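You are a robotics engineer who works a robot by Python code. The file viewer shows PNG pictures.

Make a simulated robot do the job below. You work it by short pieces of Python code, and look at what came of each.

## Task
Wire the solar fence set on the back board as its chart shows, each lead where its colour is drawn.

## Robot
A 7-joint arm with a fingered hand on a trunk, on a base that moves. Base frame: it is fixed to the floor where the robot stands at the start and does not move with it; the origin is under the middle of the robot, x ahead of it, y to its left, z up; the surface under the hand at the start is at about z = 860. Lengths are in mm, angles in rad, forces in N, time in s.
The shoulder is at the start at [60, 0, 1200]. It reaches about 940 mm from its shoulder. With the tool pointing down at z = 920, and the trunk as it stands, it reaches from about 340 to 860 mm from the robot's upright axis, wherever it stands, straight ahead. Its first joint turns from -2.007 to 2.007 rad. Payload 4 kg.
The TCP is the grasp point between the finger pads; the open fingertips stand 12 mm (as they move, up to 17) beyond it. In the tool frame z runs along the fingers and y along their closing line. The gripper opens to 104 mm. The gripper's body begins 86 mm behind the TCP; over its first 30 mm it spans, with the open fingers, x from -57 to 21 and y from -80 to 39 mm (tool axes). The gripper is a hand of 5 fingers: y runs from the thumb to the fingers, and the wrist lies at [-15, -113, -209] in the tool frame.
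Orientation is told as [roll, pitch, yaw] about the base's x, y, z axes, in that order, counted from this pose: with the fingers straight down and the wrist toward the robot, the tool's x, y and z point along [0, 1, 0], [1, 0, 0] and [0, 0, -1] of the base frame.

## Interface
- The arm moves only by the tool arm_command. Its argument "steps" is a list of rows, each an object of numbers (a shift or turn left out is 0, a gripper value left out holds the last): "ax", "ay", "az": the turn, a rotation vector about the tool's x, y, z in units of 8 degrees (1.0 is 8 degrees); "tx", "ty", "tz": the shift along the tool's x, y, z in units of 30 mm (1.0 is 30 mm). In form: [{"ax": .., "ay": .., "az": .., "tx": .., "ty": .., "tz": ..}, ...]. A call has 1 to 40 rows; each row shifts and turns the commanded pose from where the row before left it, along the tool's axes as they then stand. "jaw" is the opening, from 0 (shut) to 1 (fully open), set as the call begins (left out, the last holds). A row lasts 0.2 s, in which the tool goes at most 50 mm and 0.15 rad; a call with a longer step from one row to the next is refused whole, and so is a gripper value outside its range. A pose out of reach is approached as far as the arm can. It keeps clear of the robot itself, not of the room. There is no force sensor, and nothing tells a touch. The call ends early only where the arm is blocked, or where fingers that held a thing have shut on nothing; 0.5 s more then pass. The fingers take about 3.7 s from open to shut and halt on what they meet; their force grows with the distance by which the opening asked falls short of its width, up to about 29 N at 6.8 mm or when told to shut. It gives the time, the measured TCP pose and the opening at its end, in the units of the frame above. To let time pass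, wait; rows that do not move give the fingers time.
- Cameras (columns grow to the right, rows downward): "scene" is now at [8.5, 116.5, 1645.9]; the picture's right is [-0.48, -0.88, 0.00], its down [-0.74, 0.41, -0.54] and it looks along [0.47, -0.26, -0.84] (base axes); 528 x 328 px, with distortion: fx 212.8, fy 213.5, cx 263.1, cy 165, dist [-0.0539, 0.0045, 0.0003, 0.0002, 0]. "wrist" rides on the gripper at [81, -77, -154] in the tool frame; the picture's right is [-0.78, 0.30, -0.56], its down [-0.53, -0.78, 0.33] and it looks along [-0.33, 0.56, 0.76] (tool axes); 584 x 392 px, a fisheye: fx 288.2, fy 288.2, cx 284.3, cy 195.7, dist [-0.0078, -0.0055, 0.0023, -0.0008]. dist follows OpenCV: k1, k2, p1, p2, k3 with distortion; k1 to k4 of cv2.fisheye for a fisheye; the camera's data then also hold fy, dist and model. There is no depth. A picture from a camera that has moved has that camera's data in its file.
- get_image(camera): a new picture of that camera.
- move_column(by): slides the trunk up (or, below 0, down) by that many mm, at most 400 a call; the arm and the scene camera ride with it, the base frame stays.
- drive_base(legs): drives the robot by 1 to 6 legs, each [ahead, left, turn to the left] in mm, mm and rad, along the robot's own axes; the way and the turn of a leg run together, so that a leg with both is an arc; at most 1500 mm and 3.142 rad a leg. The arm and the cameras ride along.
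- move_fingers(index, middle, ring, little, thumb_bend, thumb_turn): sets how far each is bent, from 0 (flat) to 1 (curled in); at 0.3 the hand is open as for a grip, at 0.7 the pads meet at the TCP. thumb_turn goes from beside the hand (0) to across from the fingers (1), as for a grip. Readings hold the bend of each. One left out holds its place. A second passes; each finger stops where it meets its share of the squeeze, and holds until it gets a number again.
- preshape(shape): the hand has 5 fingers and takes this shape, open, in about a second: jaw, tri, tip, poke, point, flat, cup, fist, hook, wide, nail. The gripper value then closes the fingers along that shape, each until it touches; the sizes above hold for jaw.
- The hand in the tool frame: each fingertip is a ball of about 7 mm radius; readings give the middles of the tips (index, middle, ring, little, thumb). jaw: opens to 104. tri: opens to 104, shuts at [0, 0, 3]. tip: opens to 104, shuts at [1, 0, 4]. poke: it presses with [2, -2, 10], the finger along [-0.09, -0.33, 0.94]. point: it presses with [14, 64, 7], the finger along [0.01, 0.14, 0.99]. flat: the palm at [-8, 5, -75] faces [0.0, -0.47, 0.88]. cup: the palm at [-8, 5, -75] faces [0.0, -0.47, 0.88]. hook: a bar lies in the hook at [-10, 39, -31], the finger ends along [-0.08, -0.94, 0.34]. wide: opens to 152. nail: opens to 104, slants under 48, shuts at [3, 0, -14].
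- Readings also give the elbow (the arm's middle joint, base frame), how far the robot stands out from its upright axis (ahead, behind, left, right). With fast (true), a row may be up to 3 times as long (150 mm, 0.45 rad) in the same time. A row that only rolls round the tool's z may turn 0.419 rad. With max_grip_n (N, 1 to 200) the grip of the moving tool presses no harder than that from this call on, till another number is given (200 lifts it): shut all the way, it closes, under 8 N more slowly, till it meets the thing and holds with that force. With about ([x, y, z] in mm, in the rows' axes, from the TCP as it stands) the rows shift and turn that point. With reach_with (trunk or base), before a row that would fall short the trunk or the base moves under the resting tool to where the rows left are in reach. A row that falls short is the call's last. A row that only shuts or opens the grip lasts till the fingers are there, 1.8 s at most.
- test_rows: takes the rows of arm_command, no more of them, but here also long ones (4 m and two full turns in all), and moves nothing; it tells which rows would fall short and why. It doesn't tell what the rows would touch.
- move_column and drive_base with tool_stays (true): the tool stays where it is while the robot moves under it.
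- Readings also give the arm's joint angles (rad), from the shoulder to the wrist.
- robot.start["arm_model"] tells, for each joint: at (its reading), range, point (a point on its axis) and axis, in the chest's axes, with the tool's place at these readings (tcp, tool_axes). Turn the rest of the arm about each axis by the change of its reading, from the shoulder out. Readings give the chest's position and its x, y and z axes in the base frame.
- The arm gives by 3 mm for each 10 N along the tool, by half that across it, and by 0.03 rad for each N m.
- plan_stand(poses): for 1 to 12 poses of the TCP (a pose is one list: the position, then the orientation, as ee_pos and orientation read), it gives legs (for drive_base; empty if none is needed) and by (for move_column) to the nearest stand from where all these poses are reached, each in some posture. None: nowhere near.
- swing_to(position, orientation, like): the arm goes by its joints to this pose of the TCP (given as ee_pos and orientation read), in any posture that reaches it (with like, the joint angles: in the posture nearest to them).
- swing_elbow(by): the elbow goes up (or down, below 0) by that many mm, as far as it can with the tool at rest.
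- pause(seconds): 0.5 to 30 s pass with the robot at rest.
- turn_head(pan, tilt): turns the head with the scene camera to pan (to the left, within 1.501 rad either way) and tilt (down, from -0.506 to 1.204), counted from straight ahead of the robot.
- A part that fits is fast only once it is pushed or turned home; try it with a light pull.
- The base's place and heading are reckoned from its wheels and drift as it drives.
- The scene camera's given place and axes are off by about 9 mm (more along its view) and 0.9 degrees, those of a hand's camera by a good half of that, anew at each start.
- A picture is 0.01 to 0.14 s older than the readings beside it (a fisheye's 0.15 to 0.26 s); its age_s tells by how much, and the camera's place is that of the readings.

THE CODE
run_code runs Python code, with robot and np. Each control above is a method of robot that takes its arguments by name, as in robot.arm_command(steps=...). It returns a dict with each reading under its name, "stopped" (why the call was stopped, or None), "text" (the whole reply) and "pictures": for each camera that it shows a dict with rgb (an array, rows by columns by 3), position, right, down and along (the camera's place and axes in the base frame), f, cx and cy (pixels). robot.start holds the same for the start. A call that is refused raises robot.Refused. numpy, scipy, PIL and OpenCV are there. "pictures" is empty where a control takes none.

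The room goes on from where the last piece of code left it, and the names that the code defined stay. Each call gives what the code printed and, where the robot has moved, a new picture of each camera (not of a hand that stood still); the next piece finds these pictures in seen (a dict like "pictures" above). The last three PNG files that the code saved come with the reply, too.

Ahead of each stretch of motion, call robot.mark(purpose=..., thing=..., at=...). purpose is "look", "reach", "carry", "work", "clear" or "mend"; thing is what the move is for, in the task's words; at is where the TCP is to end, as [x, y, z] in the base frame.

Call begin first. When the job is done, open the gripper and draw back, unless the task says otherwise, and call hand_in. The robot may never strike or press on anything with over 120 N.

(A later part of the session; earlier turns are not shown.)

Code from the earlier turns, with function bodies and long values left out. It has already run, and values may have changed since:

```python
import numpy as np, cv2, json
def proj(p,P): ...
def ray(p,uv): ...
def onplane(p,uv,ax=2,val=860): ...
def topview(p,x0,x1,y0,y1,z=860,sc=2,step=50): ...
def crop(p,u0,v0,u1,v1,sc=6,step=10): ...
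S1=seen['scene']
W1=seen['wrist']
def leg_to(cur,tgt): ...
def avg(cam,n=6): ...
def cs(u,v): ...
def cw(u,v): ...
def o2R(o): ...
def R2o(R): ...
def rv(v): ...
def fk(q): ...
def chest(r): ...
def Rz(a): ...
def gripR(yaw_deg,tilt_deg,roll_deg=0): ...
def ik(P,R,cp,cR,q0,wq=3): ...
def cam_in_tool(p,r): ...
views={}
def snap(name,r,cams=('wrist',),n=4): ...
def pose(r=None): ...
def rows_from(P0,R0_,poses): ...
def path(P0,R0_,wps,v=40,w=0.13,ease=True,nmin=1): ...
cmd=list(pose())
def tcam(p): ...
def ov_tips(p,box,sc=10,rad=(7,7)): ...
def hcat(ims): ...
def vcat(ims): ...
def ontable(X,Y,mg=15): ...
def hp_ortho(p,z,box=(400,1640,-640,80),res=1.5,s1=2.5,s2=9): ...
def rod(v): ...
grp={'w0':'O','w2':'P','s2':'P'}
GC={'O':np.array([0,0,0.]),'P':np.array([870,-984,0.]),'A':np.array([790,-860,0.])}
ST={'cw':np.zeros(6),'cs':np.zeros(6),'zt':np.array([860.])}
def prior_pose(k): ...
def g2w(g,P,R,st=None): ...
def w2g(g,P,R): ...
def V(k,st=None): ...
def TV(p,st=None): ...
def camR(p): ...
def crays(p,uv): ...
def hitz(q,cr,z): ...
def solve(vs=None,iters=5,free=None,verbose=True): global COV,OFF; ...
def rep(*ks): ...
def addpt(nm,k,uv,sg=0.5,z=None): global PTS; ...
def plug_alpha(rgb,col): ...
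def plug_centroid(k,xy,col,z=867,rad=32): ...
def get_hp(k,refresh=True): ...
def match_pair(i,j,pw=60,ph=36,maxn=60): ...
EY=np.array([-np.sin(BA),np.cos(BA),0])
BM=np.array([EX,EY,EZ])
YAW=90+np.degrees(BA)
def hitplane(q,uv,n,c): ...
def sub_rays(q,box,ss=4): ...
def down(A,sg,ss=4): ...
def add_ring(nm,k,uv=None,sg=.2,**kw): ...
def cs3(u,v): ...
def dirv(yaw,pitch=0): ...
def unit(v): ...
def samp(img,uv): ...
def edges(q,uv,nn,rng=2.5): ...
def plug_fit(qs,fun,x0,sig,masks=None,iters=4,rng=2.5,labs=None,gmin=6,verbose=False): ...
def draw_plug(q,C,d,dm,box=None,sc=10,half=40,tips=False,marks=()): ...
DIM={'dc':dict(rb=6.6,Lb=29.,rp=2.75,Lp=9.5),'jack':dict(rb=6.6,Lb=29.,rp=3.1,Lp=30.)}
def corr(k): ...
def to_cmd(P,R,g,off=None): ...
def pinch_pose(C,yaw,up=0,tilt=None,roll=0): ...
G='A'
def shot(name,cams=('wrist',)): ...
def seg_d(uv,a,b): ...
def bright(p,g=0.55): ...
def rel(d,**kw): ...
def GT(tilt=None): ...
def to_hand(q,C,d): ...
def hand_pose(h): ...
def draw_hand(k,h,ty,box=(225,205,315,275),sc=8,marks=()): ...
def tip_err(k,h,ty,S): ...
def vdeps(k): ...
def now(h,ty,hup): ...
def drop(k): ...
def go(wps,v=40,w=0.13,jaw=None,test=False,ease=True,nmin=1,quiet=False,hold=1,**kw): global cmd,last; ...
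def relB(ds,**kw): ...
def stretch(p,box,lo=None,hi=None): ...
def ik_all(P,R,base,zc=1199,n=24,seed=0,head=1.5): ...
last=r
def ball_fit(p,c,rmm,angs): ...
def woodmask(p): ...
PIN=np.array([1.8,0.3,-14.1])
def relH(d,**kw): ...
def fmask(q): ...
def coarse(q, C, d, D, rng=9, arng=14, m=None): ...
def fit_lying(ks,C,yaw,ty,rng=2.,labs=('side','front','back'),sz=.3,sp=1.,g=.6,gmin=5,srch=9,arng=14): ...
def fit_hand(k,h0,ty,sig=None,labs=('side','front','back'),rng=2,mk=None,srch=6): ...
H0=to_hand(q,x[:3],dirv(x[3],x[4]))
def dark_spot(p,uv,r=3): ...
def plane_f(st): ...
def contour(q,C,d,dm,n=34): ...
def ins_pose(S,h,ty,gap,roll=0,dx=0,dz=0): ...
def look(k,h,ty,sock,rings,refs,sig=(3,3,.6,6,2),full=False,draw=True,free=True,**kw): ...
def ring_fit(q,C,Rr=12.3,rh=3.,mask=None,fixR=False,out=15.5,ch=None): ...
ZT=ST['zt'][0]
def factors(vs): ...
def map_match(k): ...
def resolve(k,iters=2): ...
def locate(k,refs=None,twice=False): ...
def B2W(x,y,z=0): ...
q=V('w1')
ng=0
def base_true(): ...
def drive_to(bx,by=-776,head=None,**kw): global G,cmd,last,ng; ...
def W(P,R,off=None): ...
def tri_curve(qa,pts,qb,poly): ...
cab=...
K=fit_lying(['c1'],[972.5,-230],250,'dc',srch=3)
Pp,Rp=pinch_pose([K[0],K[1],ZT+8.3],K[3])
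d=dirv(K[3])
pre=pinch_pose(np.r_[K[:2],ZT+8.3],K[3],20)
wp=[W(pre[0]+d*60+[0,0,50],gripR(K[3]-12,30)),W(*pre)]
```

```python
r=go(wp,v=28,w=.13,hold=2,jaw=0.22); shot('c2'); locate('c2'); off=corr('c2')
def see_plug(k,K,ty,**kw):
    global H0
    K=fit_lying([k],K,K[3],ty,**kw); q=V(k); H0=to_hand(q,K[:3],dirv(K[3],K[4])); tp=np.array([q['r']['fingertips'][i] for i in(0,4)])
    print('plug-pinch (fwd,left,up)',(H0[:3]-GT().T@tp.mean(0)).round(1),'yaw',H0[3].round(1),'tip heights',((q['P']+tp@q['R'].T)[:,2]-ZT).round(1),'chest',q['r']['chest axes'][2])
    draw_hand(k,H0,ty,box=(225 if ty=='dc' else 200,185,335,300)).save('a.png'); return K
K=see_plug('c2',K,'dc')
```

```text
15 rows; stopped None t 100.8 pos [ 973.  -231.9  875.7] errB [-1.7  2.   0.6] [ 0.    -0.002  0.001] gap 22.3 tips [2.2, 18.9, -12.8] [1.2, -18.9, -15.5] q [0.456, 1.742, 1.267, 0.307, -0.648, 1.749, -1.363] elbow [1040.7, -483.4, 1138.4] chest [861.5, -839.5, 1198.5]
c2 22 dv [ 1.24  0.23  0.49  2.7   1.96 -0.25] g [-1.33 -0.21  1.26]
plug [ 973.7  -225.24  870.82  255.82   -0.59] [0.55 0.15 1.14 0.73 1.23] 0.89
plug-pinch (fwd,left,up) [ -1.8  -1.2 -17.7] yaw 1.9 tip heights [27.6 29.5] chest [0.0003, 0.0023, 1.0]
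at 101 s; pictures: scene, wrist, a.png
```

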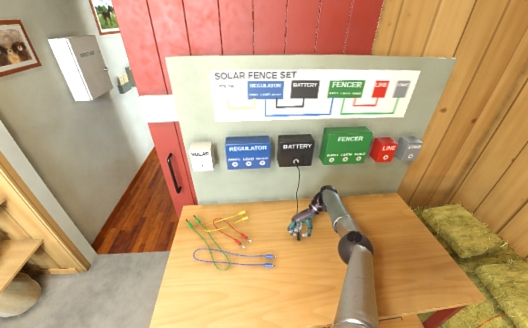

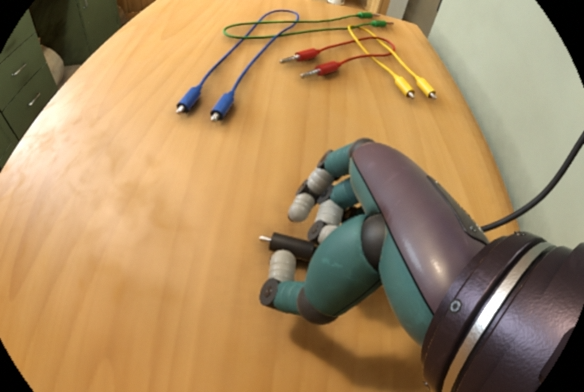

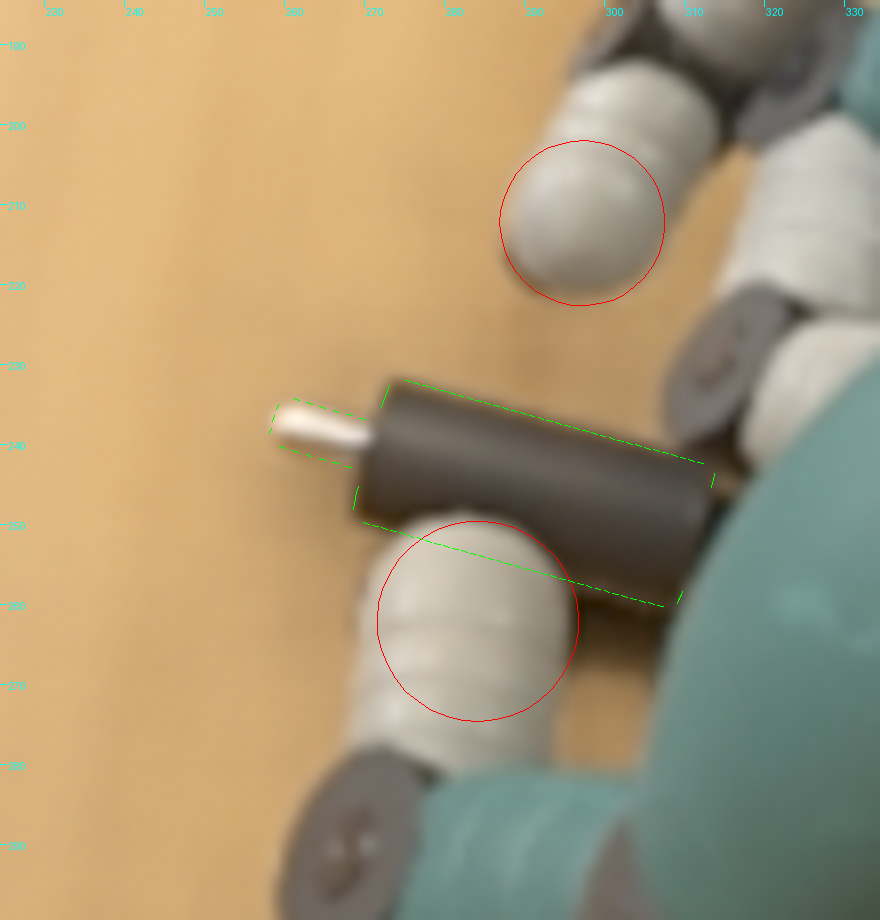

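```python
def see_plug(k,K,ty,**kw):
    global H0
    kw.setdefault('sz',.01); kw.setdefault('sp',.1)
    K=fit_lying([k],K,K[3],ty,**kw); q=V(k); H0=to_hand(q,K[:3],dirv(K[3],K[4])); tp=np.array([q['r']['fingertips'][i] for i in(0,4)])
    print('plug-pinch (fwd,left,up)',(H0[:3]-GT().T@tp.mean(0)).round(1),'yaw',H0[3].round(1),'tip heights',((q['P']+tp@q['R'].T)[:,2]-ZT).round(1),'chest',q['r']['chest axes'][2])
    draw_hand(k,H0,ty,box=(225 if ty=='dc' else 200,185,335,300)).save('a.png'); return K
K=see_plug('c2',K,'dc')
PIN=np.array([1.8,0.,-14.1])
r=go([W(*pinch_pose([K[0],K[1],ZT+7.3],K[3],9),off),W(*pinch_pose([K[0],K[1],ZT+7.3],K[3],0),off)],v=7,hold=2); shot('c3'); locate('c3'); off=corr('c3')
K=see_plug('c3',K,'dc')
```

```text
plug [ 971.43 -224.99  866.45  257.33   -0.  ] [0.06 0.13 0.01 0.41 0.1 ] 0.38
plug-pinch (fwd,left,up) [ -1.4  -3.4 -22. ] yaw 3.4 tip heights [27.6 29.5] chest [0.0003, 0.0023, 1.0]
7 rows; stopped None t 102.1 pos [ 969.9 -233.   863. ] errB [-2.  -1.5  9.1] [ 0.    -0.002 -0.008] gap 22.3 tips [2.2, 18.9, -12.8] [1.2, -18.9, -15.5] q [0.311, 1.796, 1.258, 0.038, -0.653, 1.864, -1.487] elbow [990.3, -464.5, 1119.7] chest [861.3, -839.5, 1198.5]
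c3 17 dv [ 1.69  0.74 -0.06 -0.84 -0.75  0.04] g [-0.6   0.14  1.14]
plug [ 973.04 -223.07  866.45  254.85   -0.  ] [0.07 0.1  0.01 0.45 0.1 ] 0.35
plug-pinch (fwd,left,up) [-3.2  0.4 -8.7] yaw -2.0 tip heights [14.2 16.2] chest [0.0002, 0.0023, 1.0]
at 102 s; pictures: scene, wrist, a.png
```

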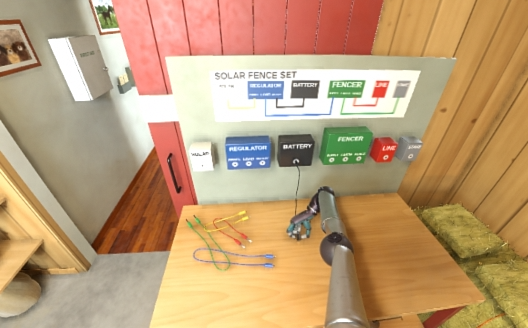

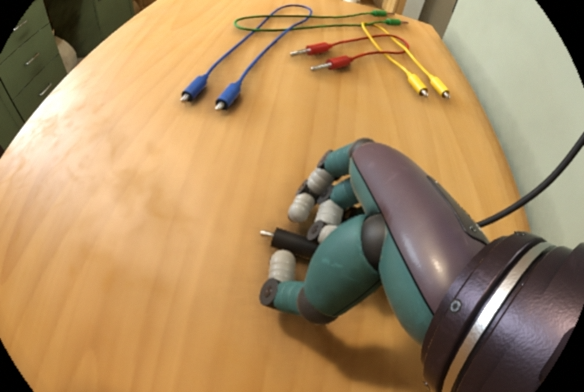

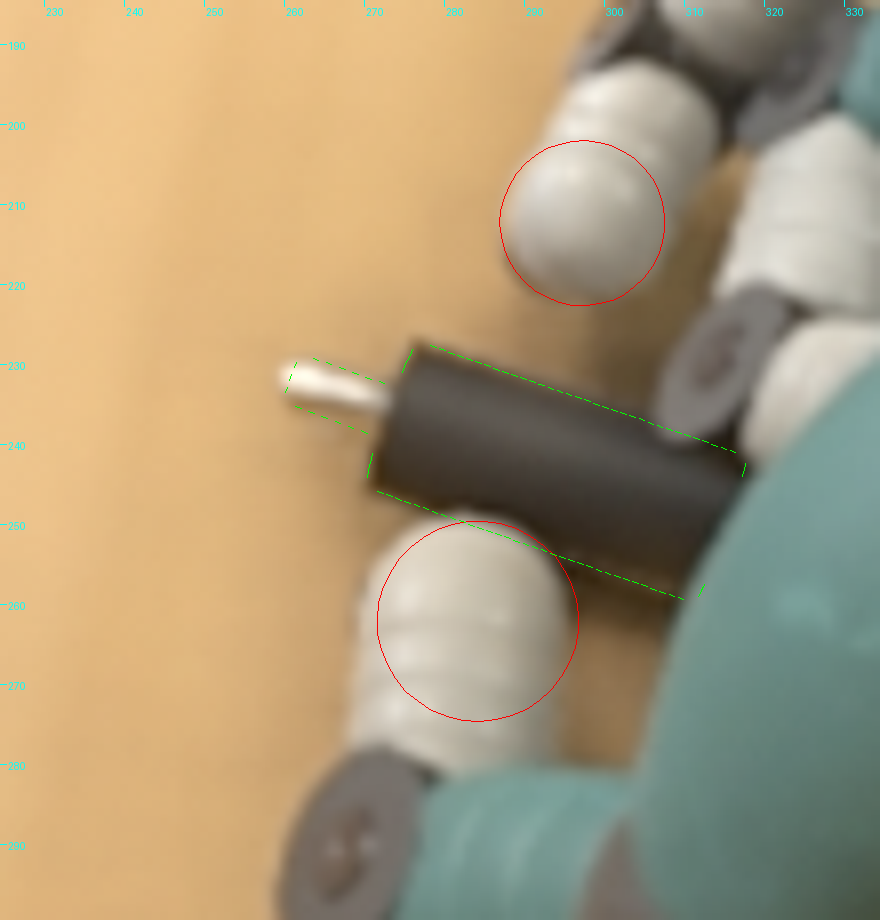

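```python
print(last['text'][-400:])
def column(by,**kw):
    global last,cmd
    r=robot.move_column(by=by,**kw); last=r; cmd=list(pose(r)); print('column',r['stopped'],r['ee_pos'],r['joint angles'],r['chest position'],r['chest axes'][2]); return r
column(-100,tool_stays=True); shot('c4'); locate('c4'); off=corr('c4'); print(off[0])
K=see_plug('c4',K,'dc')
```

```text
end (1 is at the shoulder); short by 6.0 mm and 0.0 rad)
joints allow a turn about the tool's z of: [0.0, 0.0]
trunk travel left (down, up): [-778.0, 212.0]
robot x, y, heading: [859.8, -845.3, 1.497]
stands out: [774.0, 276.0, 276.0, 276.0]
chest position: [861.3, -839.5, 1198.5]
chest axes: [[0.0709, 0.9975, -0.0023], [-0.9975, 0.0709, 0.0], [0.0002, 0.0023, 1.0]]
head pan, tilt: [-0.101, 0.599]
column None [970.6, -233.2, 862.8] [0.508, 1.606, 1.325, 0.445, -0.651, 1.822, -1.264] [860.8, -840.1, 1099.8] [0.0004, 0.0023, 1.0]
c4 21 dv [ 1.21  0.26 -0.48  0.08 -1.59  0.1 ] g [-0.2   0.22  1.12]
[ 0.808  0.393 -0.074]
plug [ 973.3  -222.23  866.45  255.21    0.  ] [0.08 0.11 0.01 0.49 0.1 ] 0.36
plug-pinch (fwd,left,up) [-5.   0.4 -9.4] yaw -1.7 tip heights [14.9 16.9] chest [0.0004, 0.0023, 1.0]
at 104 s; pictures: scene, wrist, a.png
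```

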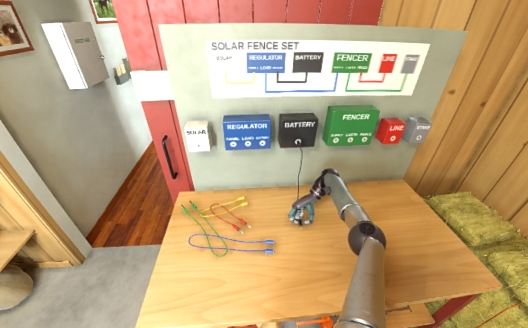

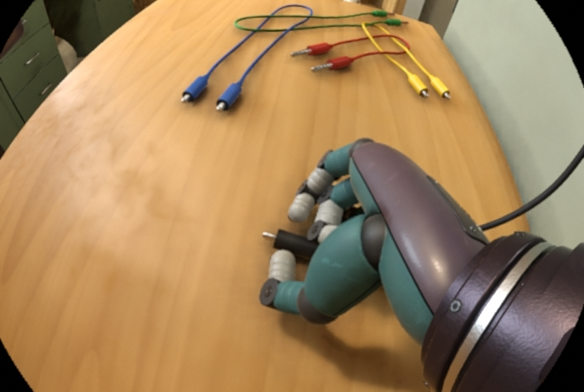

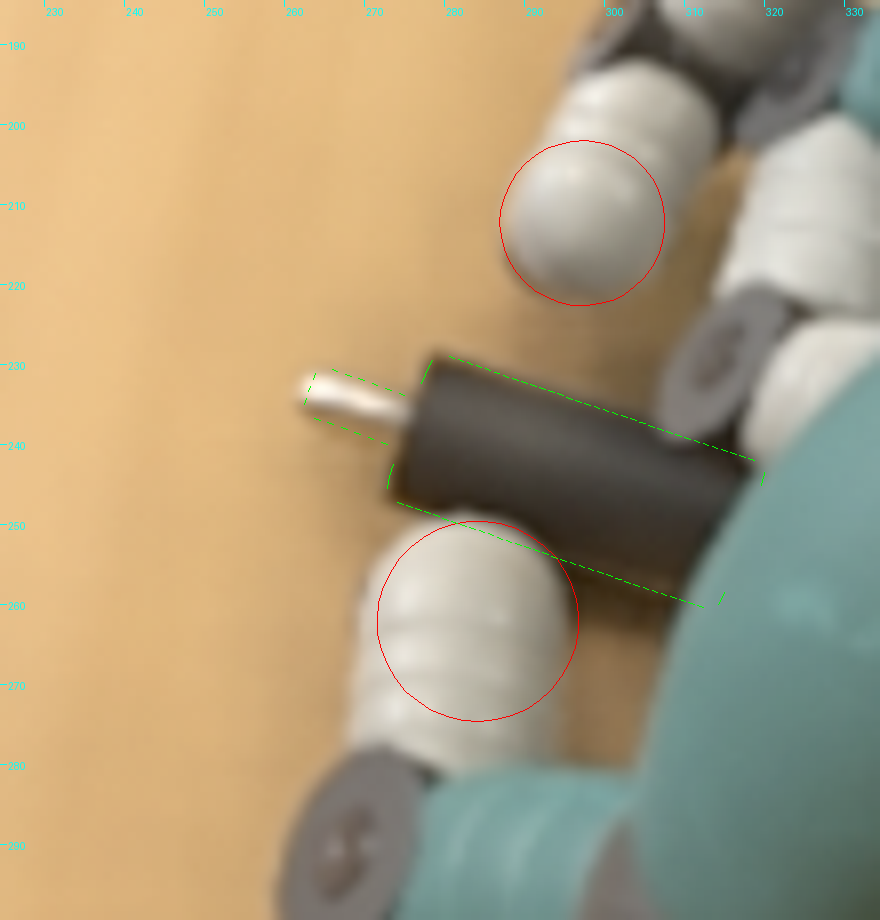

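```python
C=np.r_[K[:2],ZT+7.2]-dirv(K[3])*1.5
r=go([W(*pinch_pose(C,K[3],0),off)],v=5,hold=2); shot('c5'); locate('c5'); off=corr('c5')
K=see_plug('c5',K,'dc')
```

```text
6 rows; stopped None t 106.0 pos [ 971.  -225.2  857.8] errB [-1.5  1.5  3.7] [ 0.009 -0.002  0.005] gap 22.8 tips [2.2, 18.9, -12.8] [2.1, -20.2, -15.4] q [0.475, 1.621, 1.319, 0.368, -0.648, 1.826, -1.283] elbow [1048.7, -483.0, 1082.1] chest [862.0, -840.7, 1098.2]
c5 19 dv [ 0.72  0.34 -1.06 -1.69 -1.45 -0.05] g [-0.04  0.3   1.09]
plug [ 972.12 -217.04  866.45  248.76    0.01] [0.07 0.1  0.01 0.4  0.1 ] 0.54
plug-pinch (fwd,left,up) [-2.4 -1.8 -3.7] yaw -6.7 tip heights [ 9.1 11.3] chest [0.0001, 0.0016, 1.0]
at 106 s; pictures: scene, wrist, a.png
```

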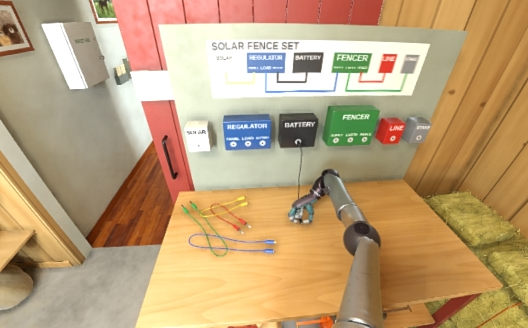

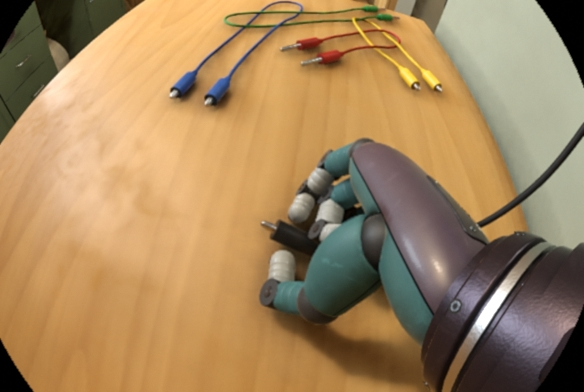

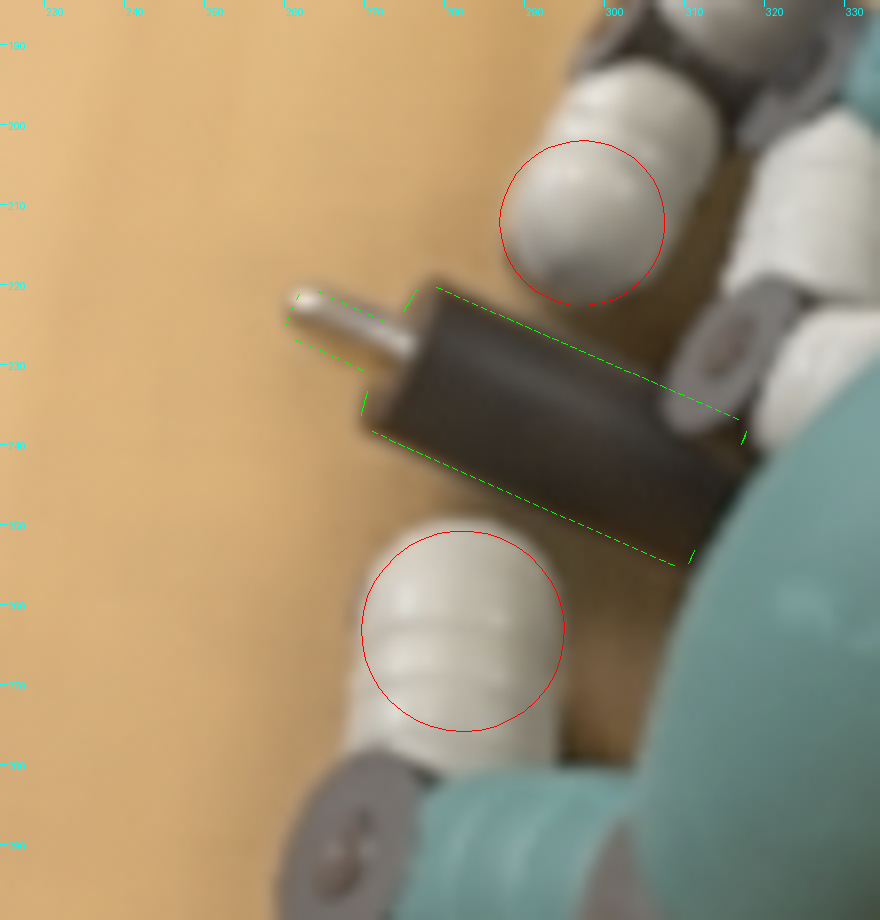

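```python
print(last['fingertips'],last['bend'])
r=robot.move_fingers(middle=1,ring=1,little=1); last=r; print(r['fingertips'],r['bend'],r['shape'],r['ee_pos'],r['chest axes'][2])
shot('c6'); views['c6']['r']['shape']='nail'; locate('c6'); off=corr('c6'); K=see_plug('c6',K,'dc')
```

```text
[[2.2, 18.9, -12.8], [-9.1, -4.6, -47.2], [-25.6, -7.2, -56.5], [-36.0, -8.0, -61.3], [2.1, -20.2, -15.4]] [0.71, 0.93, 0.95, 0.96, 0.5, 1.0]
[[2.1, 18.9, -14.4], [-10.8, -4.6, -55.8], [-23.8, -9.9, -61.8], [-36.3, -9.1, -67.1], [2.4, -19.1, -15.1]] [0.71, 0.99, 1.0, 1.0, 0.5, 1.0] fingers [972.1, -225.4, 855.1] [0.0003, 0.0022, 1.0]
c6 18 dv [ 0.54  0.27 -0.25  0.37 -1.78  0.07] g [0.07 0.35 1.09]
plug [ 973.48 -217.23  866.45  250.31    0.  ] [0.09 0.12 0.01 0.55 0.1 ] 0.48
plug-pinch (fwd,left,up) [-2.3 -0.7 -2.1] yaw -5.2 tip heights [8.2 9. ] chest [0.0003, 0.0022, 1.0]
at 107 s; pictures: scene, wrist, a.png
```

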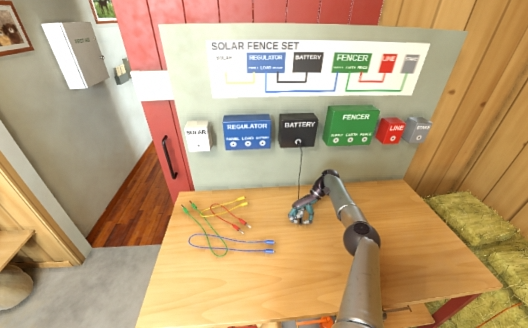

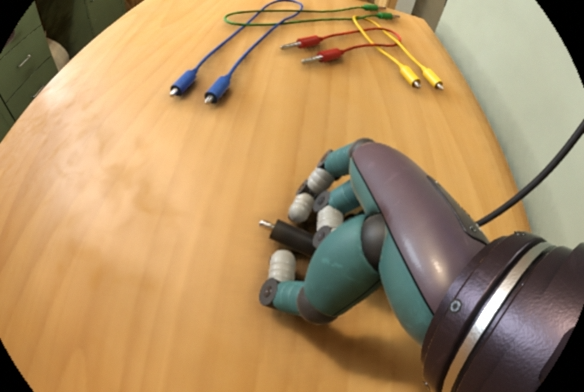

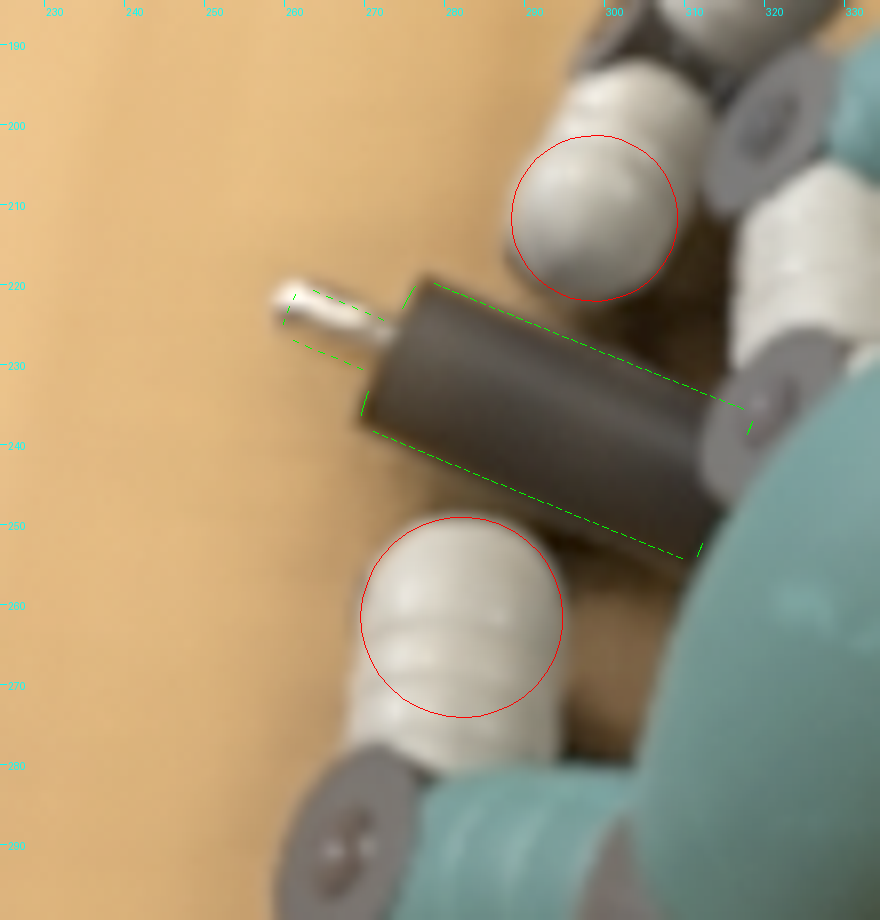

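```python
fit_hand('c6',H0,'dc',sig=(5,5,3,8,30),srch=0)
cmd_m=pose(); print(BM@(cmd_m[0]-cmd[0]))
r=relH([-2.0,-.5,-1.2],jaw=0.0,max_grip_n=200,nmin=2,hold=2); print(r['shape'],r['chest axes'][2]); shot('c7'); locate('c7')
H0=fit_hand('c7',H0,'dc',sig=(5,5,1,8,10)); draw_hand('c7',H0,'dc',box=(225,185,335,300)).save('a.png')
```

```text
in hand c6 [ -6.51   5.53  23.99 -29.65 -38.38] [0.28 0.54 1.08 1.42 1.59] 0.56 tips [array([ -5.4, -18.9,  13.5]), array([-5.5, 19.1, 14.3])]
[-0.378  1.4    0.99 ]
4 rows; stopped None t 108.4 pos [ 971.1 -223.9  854.2] errB [-1.4  0.8  1.3] [ 0.002 -0.002  0.005] gap 7.6 tips [4.2, 10.3, -13.9] [2.7, -13.1, -15.9] q [0.459, 1.63, 1.318, 0.337, -0.649, 1.836, -1.293] elbow [1039.8, -481.5, 1079.5] chest [861.9, -839.8, 1097.7]
nail [0.0003, 0.0019, 1.0]
c7 19 dv [-0.05  0.14 -0.69  1.17 -1.4  -0.3 ] g [0.03 0.38 1.04]
in hand c7 [-5.03  2.38 15.78  2.04 -2.2 ] [0.43 0.73 1.5  2.81 5.72] 0.4 tips [array([ -3.3, -10.3,  14.1]), array([-5.6, 13.1, 15.1])]
at 108 s; pictures: scene, wrist, a.png
```

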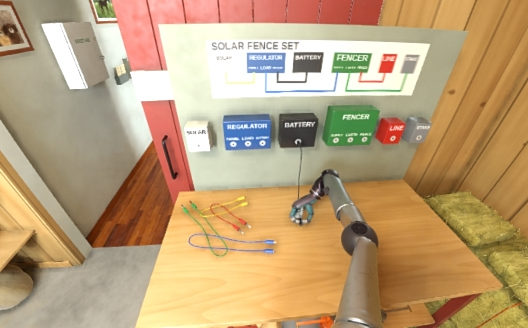

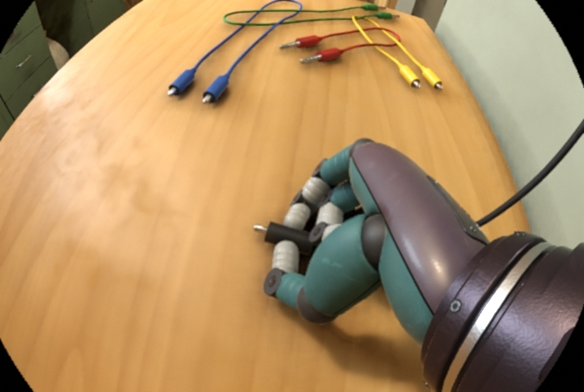

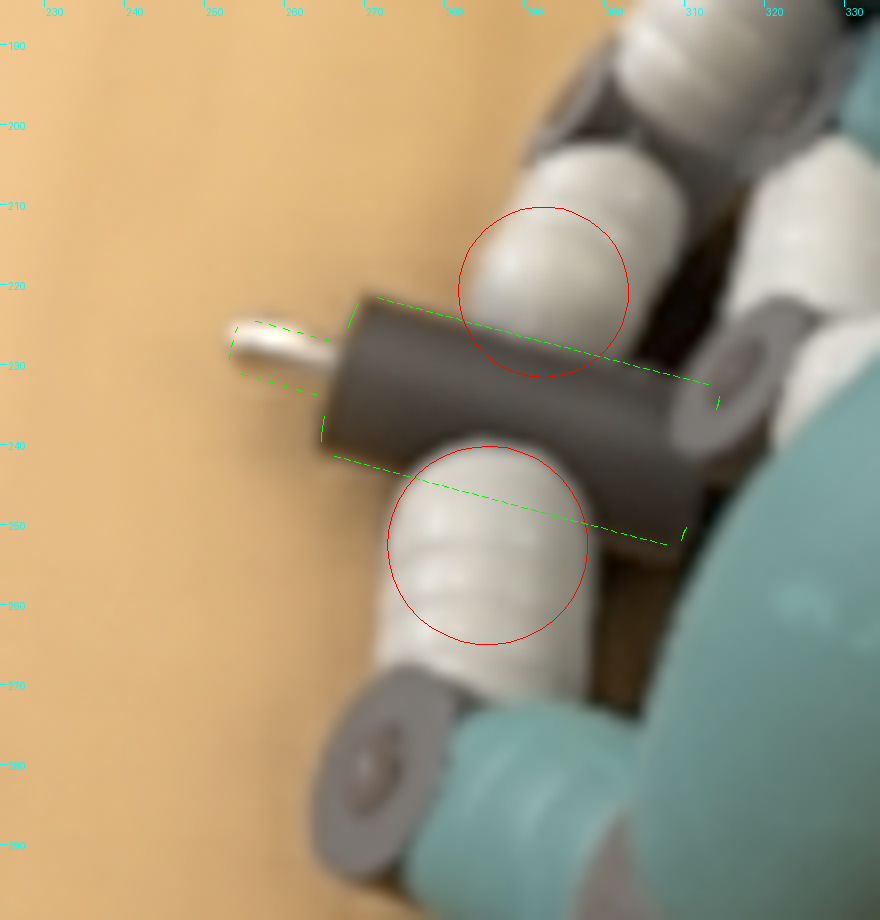

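```python
robot.mark(purpose="carry",thing="black lead's second plug",at=[836,-48,1149])
r=relH([4,0,20],v=4.5,hold=2); shot('c8'); print(r['chest axes'][2],r['bend'])
H=fit_hand('c8',[-5,1.3,12,1,5],'dc',sig=(5,5,6,8,20)); draw_hand('c8',H,'dc',box=(225,185,335,300)).save('a.png')
```

```text
9 rows; stopped None t 110.3 pos [ 970.4 -227.7  871.7] errB [-1.1  0.8 -1.2] [-0.001 -0.003  0.005] gap 6.2 tips [2.5, 9.7, -12.9] [3.3, -12.5, -15.6] q [0.504, 1.593, 1.319, 0.429, -0.634, 1.82, -1.246] elbow [1056.0, -489.3, 1088.7] chest [862.0, -839.4, 1097.7]
[0.0004, 0.0022, 1.0] [0.75, 1.0, 1.0, 1.0, 0.5, 1.0]
in hand c8 [-4.63  2.56 14.32  2.03  0.42] [0.31 0.38 0.78 2.33 4.84] 0.12 tips [array([-4.3, -9.7, 12.4]), array([-4.9, 12.5, 15.2])]
at 110 s; pictures: scene, wrist, a.png
```

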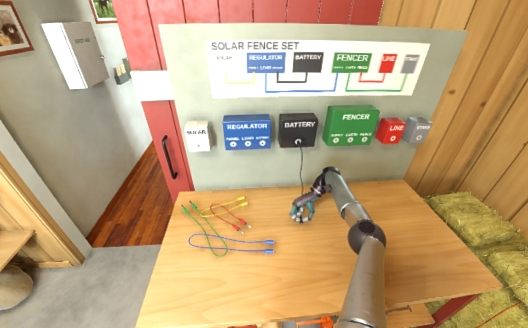

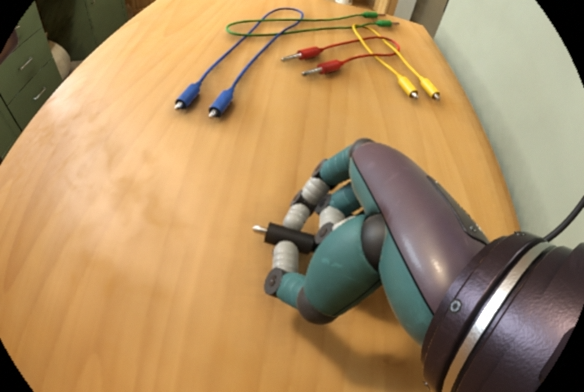

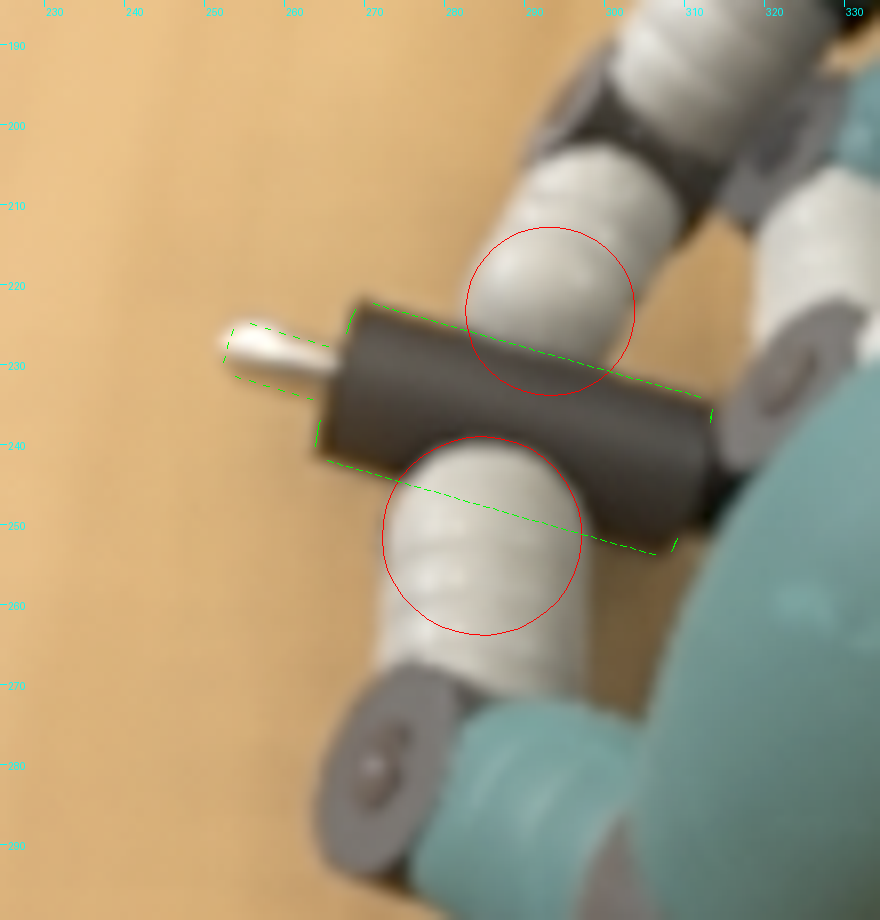

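```python
def look(k,h,ty,sock,rings,sig=(3,3,.8,6,2.5),draw=True,free=True,**kw):
    n=map_match(k); resolve(k)
    h=fit_hand(k,h,ty,sig=sig,**kw)
    if free: kw['srch']=0; hf=fit_hand(k,h,ty,sig=(5,5,10,8,30),**kw); L=DIM[ty]['Lb']/2+DIM[ty]['Lp']; print('  tip in hand',(h[:3]+dirv(h[3],h[4])*L).round(1),'free',(hf[:3]+dirv(hf[3],hf[4])*L).round(1))
    t=TV(views[k]); c,d=hand_pose(h); D=DIM[ty]; a=proj(t,c-d*10); b=proj(t,c+d*(D['Lb']/2)); e=proj(t,c+d*(D['Lb']/2+D['Lp'])); fm=fmask(t); ax=unit(b-a)
    mk=lambda uv:fm(uv)&~((seg_d(uv,b,e+ax*3)<D['rp']*1.55+1.5)&((uv-e)@ax<1.5))&~((seg_d(uv,a,b+ax*3)<11.5)&((uv-b)@ax<2.5))
    for nm in rings:
        try: add_ring(nm,k,mask=mk,fixR=(nm==sock),sg=.25)
        except Exception as ex: print('ring',nm,'failed',ex)
    resolve(k,3); print(n,'dv',ST['v'+k].round(2))
    err=tip_err(k,h,ty,ST['p'+sock]); q=V(k); print('off',(BM@corr(k)[0]).round(2),'chest tilt',last['chest axes'][2])
    if draw: draw_hand(k,h,ty,box=(195,185,325,275) if ty=='dc' else (170,180,325,275),sc=10,marks=[q['R'].T@(ST['p'+sock]-q['P'])]).save('a.png')
    return h,err
r=go([W([965,-245,910],gripR(253,30)),W([915,-265,975],gripR(235,30))],v=28,w=.12,hold=0)
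column(175)
S=ST['prbat']; NOSE=1.5; H=np.array([-4.6,1.9,13,2.0,.5]); P1,R1=ins_pose(S,H,'dc',28)
wp=[W([875,-245,1152],gripR(160,30)),W(P1-EY*75,R1),W(P1,R1)]
t=go(wp+[W(*ins_pose(S,H,'dc',-15))],v=30,test=True)
```

```text
7 rows; stopped None t 115.5 pos [ 913.8 -265.4  973.5] errB [-1.8 -0.1 -1.5] [0.005 0.    0.   ] gap 6.2 tips [3.3, 9.8, -13.0] [2.5, -12.9, -14.9] q [0.869, 1.368, 1.419, 1.161, -0.524, 1.367, -0.696] elbow [1143.5, -579.6, 1168.4] chest [862.4, -839.8, 1097.5]
column None [913.7, -265.6, 1147.8] [0.867, 1.375, 1.422, 1.159, -0.531, 1.37, -0.695] [861.4, -840.4, 1273.5] [0.0006, 0.0018, 1.0]
27 every row is in reach
at 118 s; pictures: scene, wrist
```

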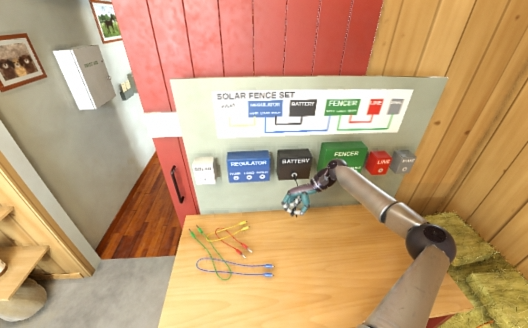

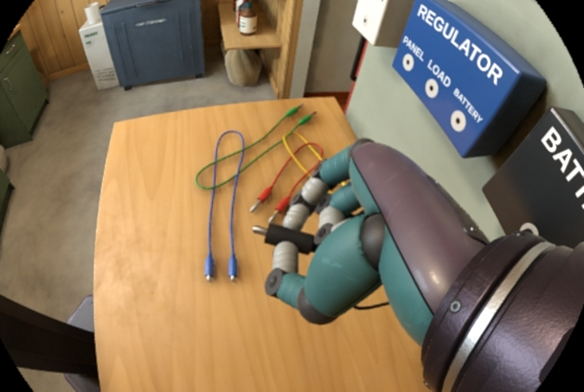

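```python
shot('c9'); fit_hand('c9',H,'dc',sig=(5,5,10,8,30))
r=go(wp,v=30,w=.13,hold=2); shot('c10')
H,e=look('c10',H,'dc','rbat',['rbat','load','panel']); off=corr('c10')
```

```text
in hand c9 [-4.52  2.4  13.55  3.78  3.32] [0.25 0.46 0.93 1.86 3.83] 0.1 tips [array([-3.4, -9.1, 13.6]), array([-5.3, 12.9, 14.2])]
27 rows; stopped None t 124.9 pos [ 835.5  -76.7 1147.6] errB [-0.5  0.9  1.1] [0.002 0.002 0.002] gap 5.2 tips [2.6, 9.0, -13.6] [3.4, -12.6, -15.2] q [-0.808, 1.37, -1.356, 0.99, 0.586, 1.019, 1.869] elbow [635.9, -526.7, 1342.2] chest [859.5, -839.4, 1274.0]
in hand c10 [-4.35  2.16 12.99  0.38  1.42] [0.17 0.27 0.56 1.17 2.37] 0.09 tips [array([-4.5, -9. , 13.1]), array([-4.7, 12.6, 14.9])]
in hand c10 [-4.18  2.26 13.17  1.71  4.31] [0.24 0.46 0.93 1.86 3.81] 0.07 tips [array([-4.5, -9. , 13.1]), array([-4.7, 12.6, 14.9])]
  tip in hand [19.1  2.3 13.6] free [19.2  3.  14.9]
rbat c10 [215.81 217.52] R 12.3 rms 4.6 B [ 836.673   29.922 1160.072]
load c10 [180.41 301.23] R 12.37 rms 7.6 B [ 776.569   29.921 1159.998]
panel c10 [146.91 391.93] R 12.58 rms 10.0 B [ 716.331   29.881 1160.084]
34 dv [ 0.55  0.14 -0.88 -0.88 -0.92 -2.42]
c10 tip-socket (right,in,up) [  0.96 -26.36   0.84] axis right/up deg [1.6 2.5]
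off [0.39 1.34 0.45] chest tilt [-0.0016, 0.0022, 1.0]
at 125 s; pictures: scene, wrist, a.png
```

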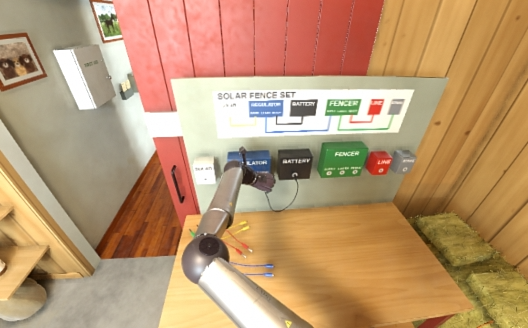

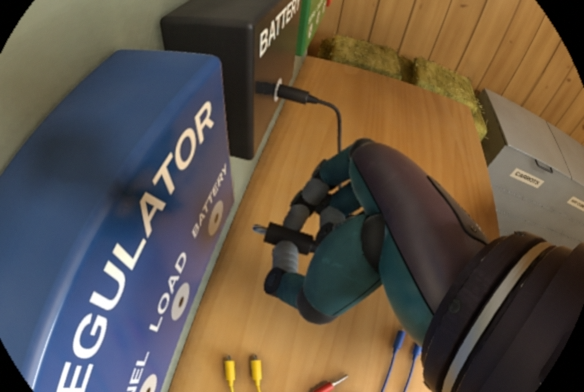

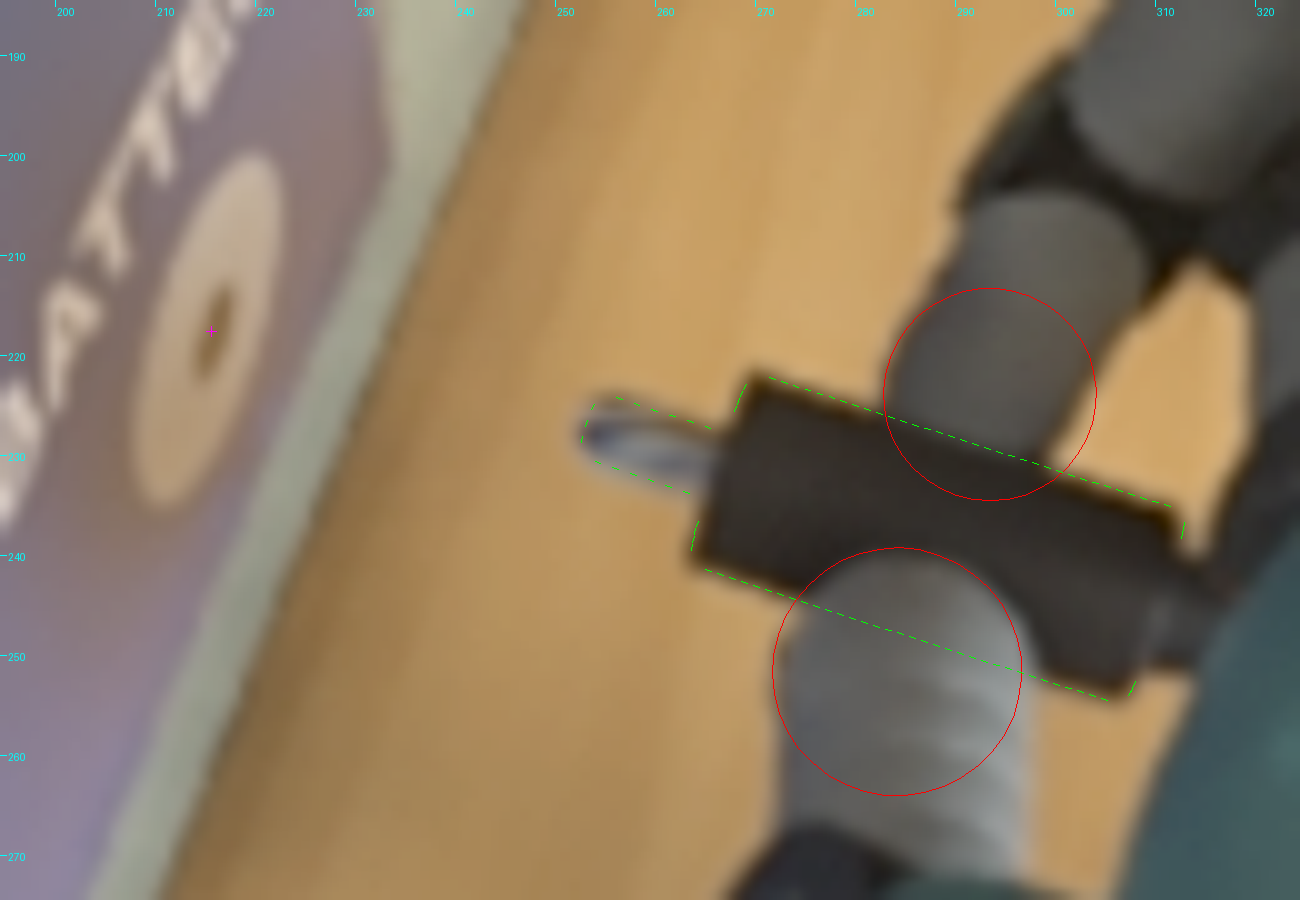

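```python
H=np.array([-4.25,2.25,13.2,1.35,3.4]); NOSE=3
r=go([W(*ins_pose(S,H,'dc',2.5),off)],v=8,hold=2); shot('c11')
H,e=look('c11',H,'dc','rbat',['rbat','load']); off=corr('c11')
```

```text
7 rows; stopped None t 126.4 pos [ 838.4  -54.3 1145.7] errB [ 1.1 -0.   0.6] [ 0.008 -0.003 -0.001] gap 5.2 tips [2.6, 9.0, -13.6] [3.4, -12.6, -15.2] q [-0.721, 1.388, -1.344, 0.843, 0.578, 1.08, 1.881] elbow [657.5, -507.9, 1334.9] chest [859.7, -839.2, 1274.0]
in hand c11 [-4.21  2.2  13.07  1.62  3.8 ] [0.16 0.28 0.57 1.04 2.08] 0.09 tips [array([-4.5, -9. , 13.1]), array([-4.7, 12.6, 14.9])]
in hand c11 [-4.2   2.15 12.97  1.66  3.9 ] [0.25 0.45 0.92 1.92 3.93] 0.09 tips [array([-4.5, -9. , 13.1]), array([-4.7, 12.6, 14.9])]
  tip in hand [19.2  2.9 14.6] free [19.2  2.8 14.6]
rbat c11 [246.75 225.75] R 12.3 rms 4.4 B [ 837.513   29.914 1160.495]
load c11 [212.98 313.84] R 12.49 rms 6.1 B [ 777.346   29.956 1160.115]
35 dv [-0.21 -0.85 -1.01 -1.27  0.29 -1.34]
c11 tip-socket (right,in,up) [ 0.95 -4.21 -0.14] axis right/up deg [-0.2  3.7]
off [ 1.4  -0.23  0.17] chest tilt [-0.0015, 0.0023, 1.0]
at 126 s; pictures: scene, wrist, a.png
```

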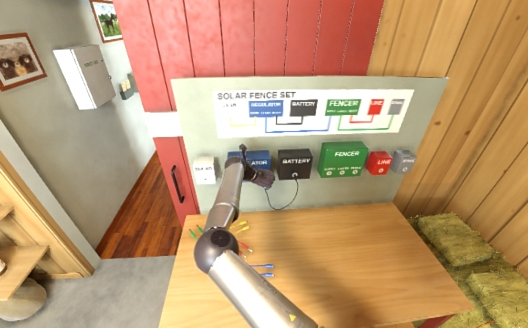

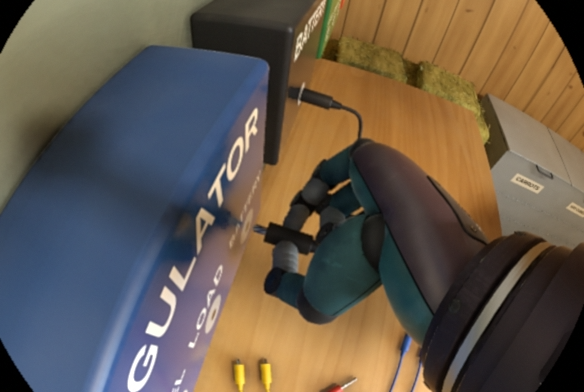

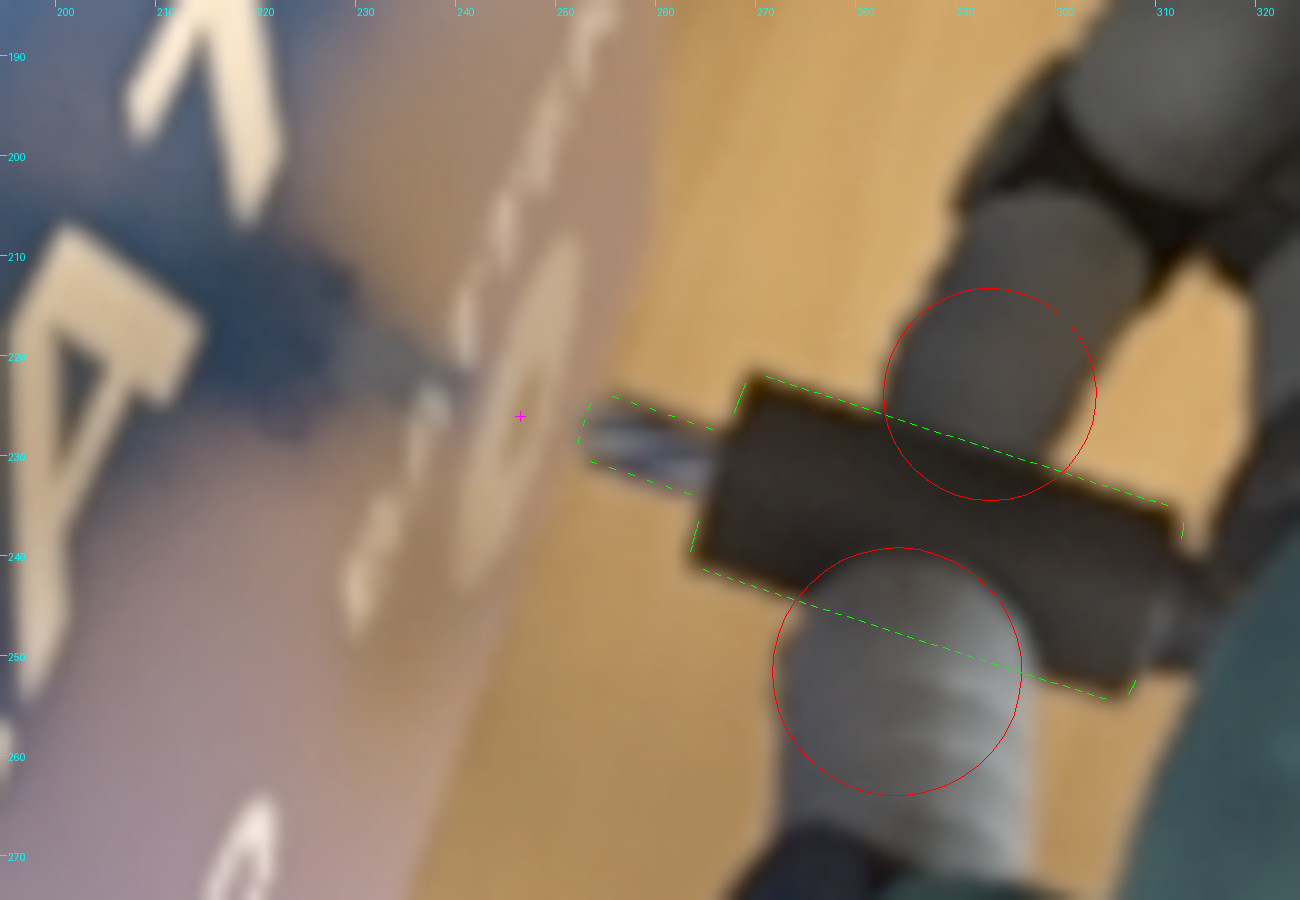

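```python
robot.mark(purpose="work",thing="black plug into the regulator's BATTERY socket",at=(cmd[0]+EY*12).tolist())
r=relB([[-.8,2.5,.1],[-.8,5.6,.1]],v=1.6,hold=2); shot('c12')
H,e=look('c12',H,'dc','rbat',['load'])
```

```text
8 rows; stopped None t 128.7 pos [ 836.4  -49.5 1146.5] errB [-0.5 -1.   1.3] [ 0.003 -0.003  0.001] gap 5.3 tips [2.6, 9.0, -13.6] [1.2, -13.3, -15.2] q [-0.696, 1.395, -1.342, 0.792, 0.574, 1.107, 1.888] elbow [665.2, -500.2, 1334.8] chest [859.9, -839.3, 1274.0]
in hand c12 [-4.77  1.8  12.78  1.48  4.75] [0.16 0.3  0.61 1.05 2.1 ] 0.09 tips [array([-4.5, -9. , 13.1]), array([-6.6, 13.3, 13.8])]
in hand c12 [-4.7   1.76 12.7   1.91  5.62] [0.22 0.47 0.98 1.6  3.28] 0.08 tips [array([-4.5, -9. , 13.1]), array([-6.6, 13.3, 13.8])]
  tip in hand [18.6  2.4 14.7] free [18.7  2.5 15. ]
load c12 [224.18 315.2 ] R 12.35 rms 4.4 B [ 776.647   29.597 1159.988]
32 dv [ 1.15  0.12 -0.3  -1.95 -0.55 -1.13]
c12 tip-socket (right,in,up) [-0.1   1.37  0.42] axis right/up deg [-0.1  4.4]
off [0.57 0.23 0.63] chest tilt [-0.0013, 0.0022, 1.0]
at 129 s; pictures: scene, wrist, a.png
```

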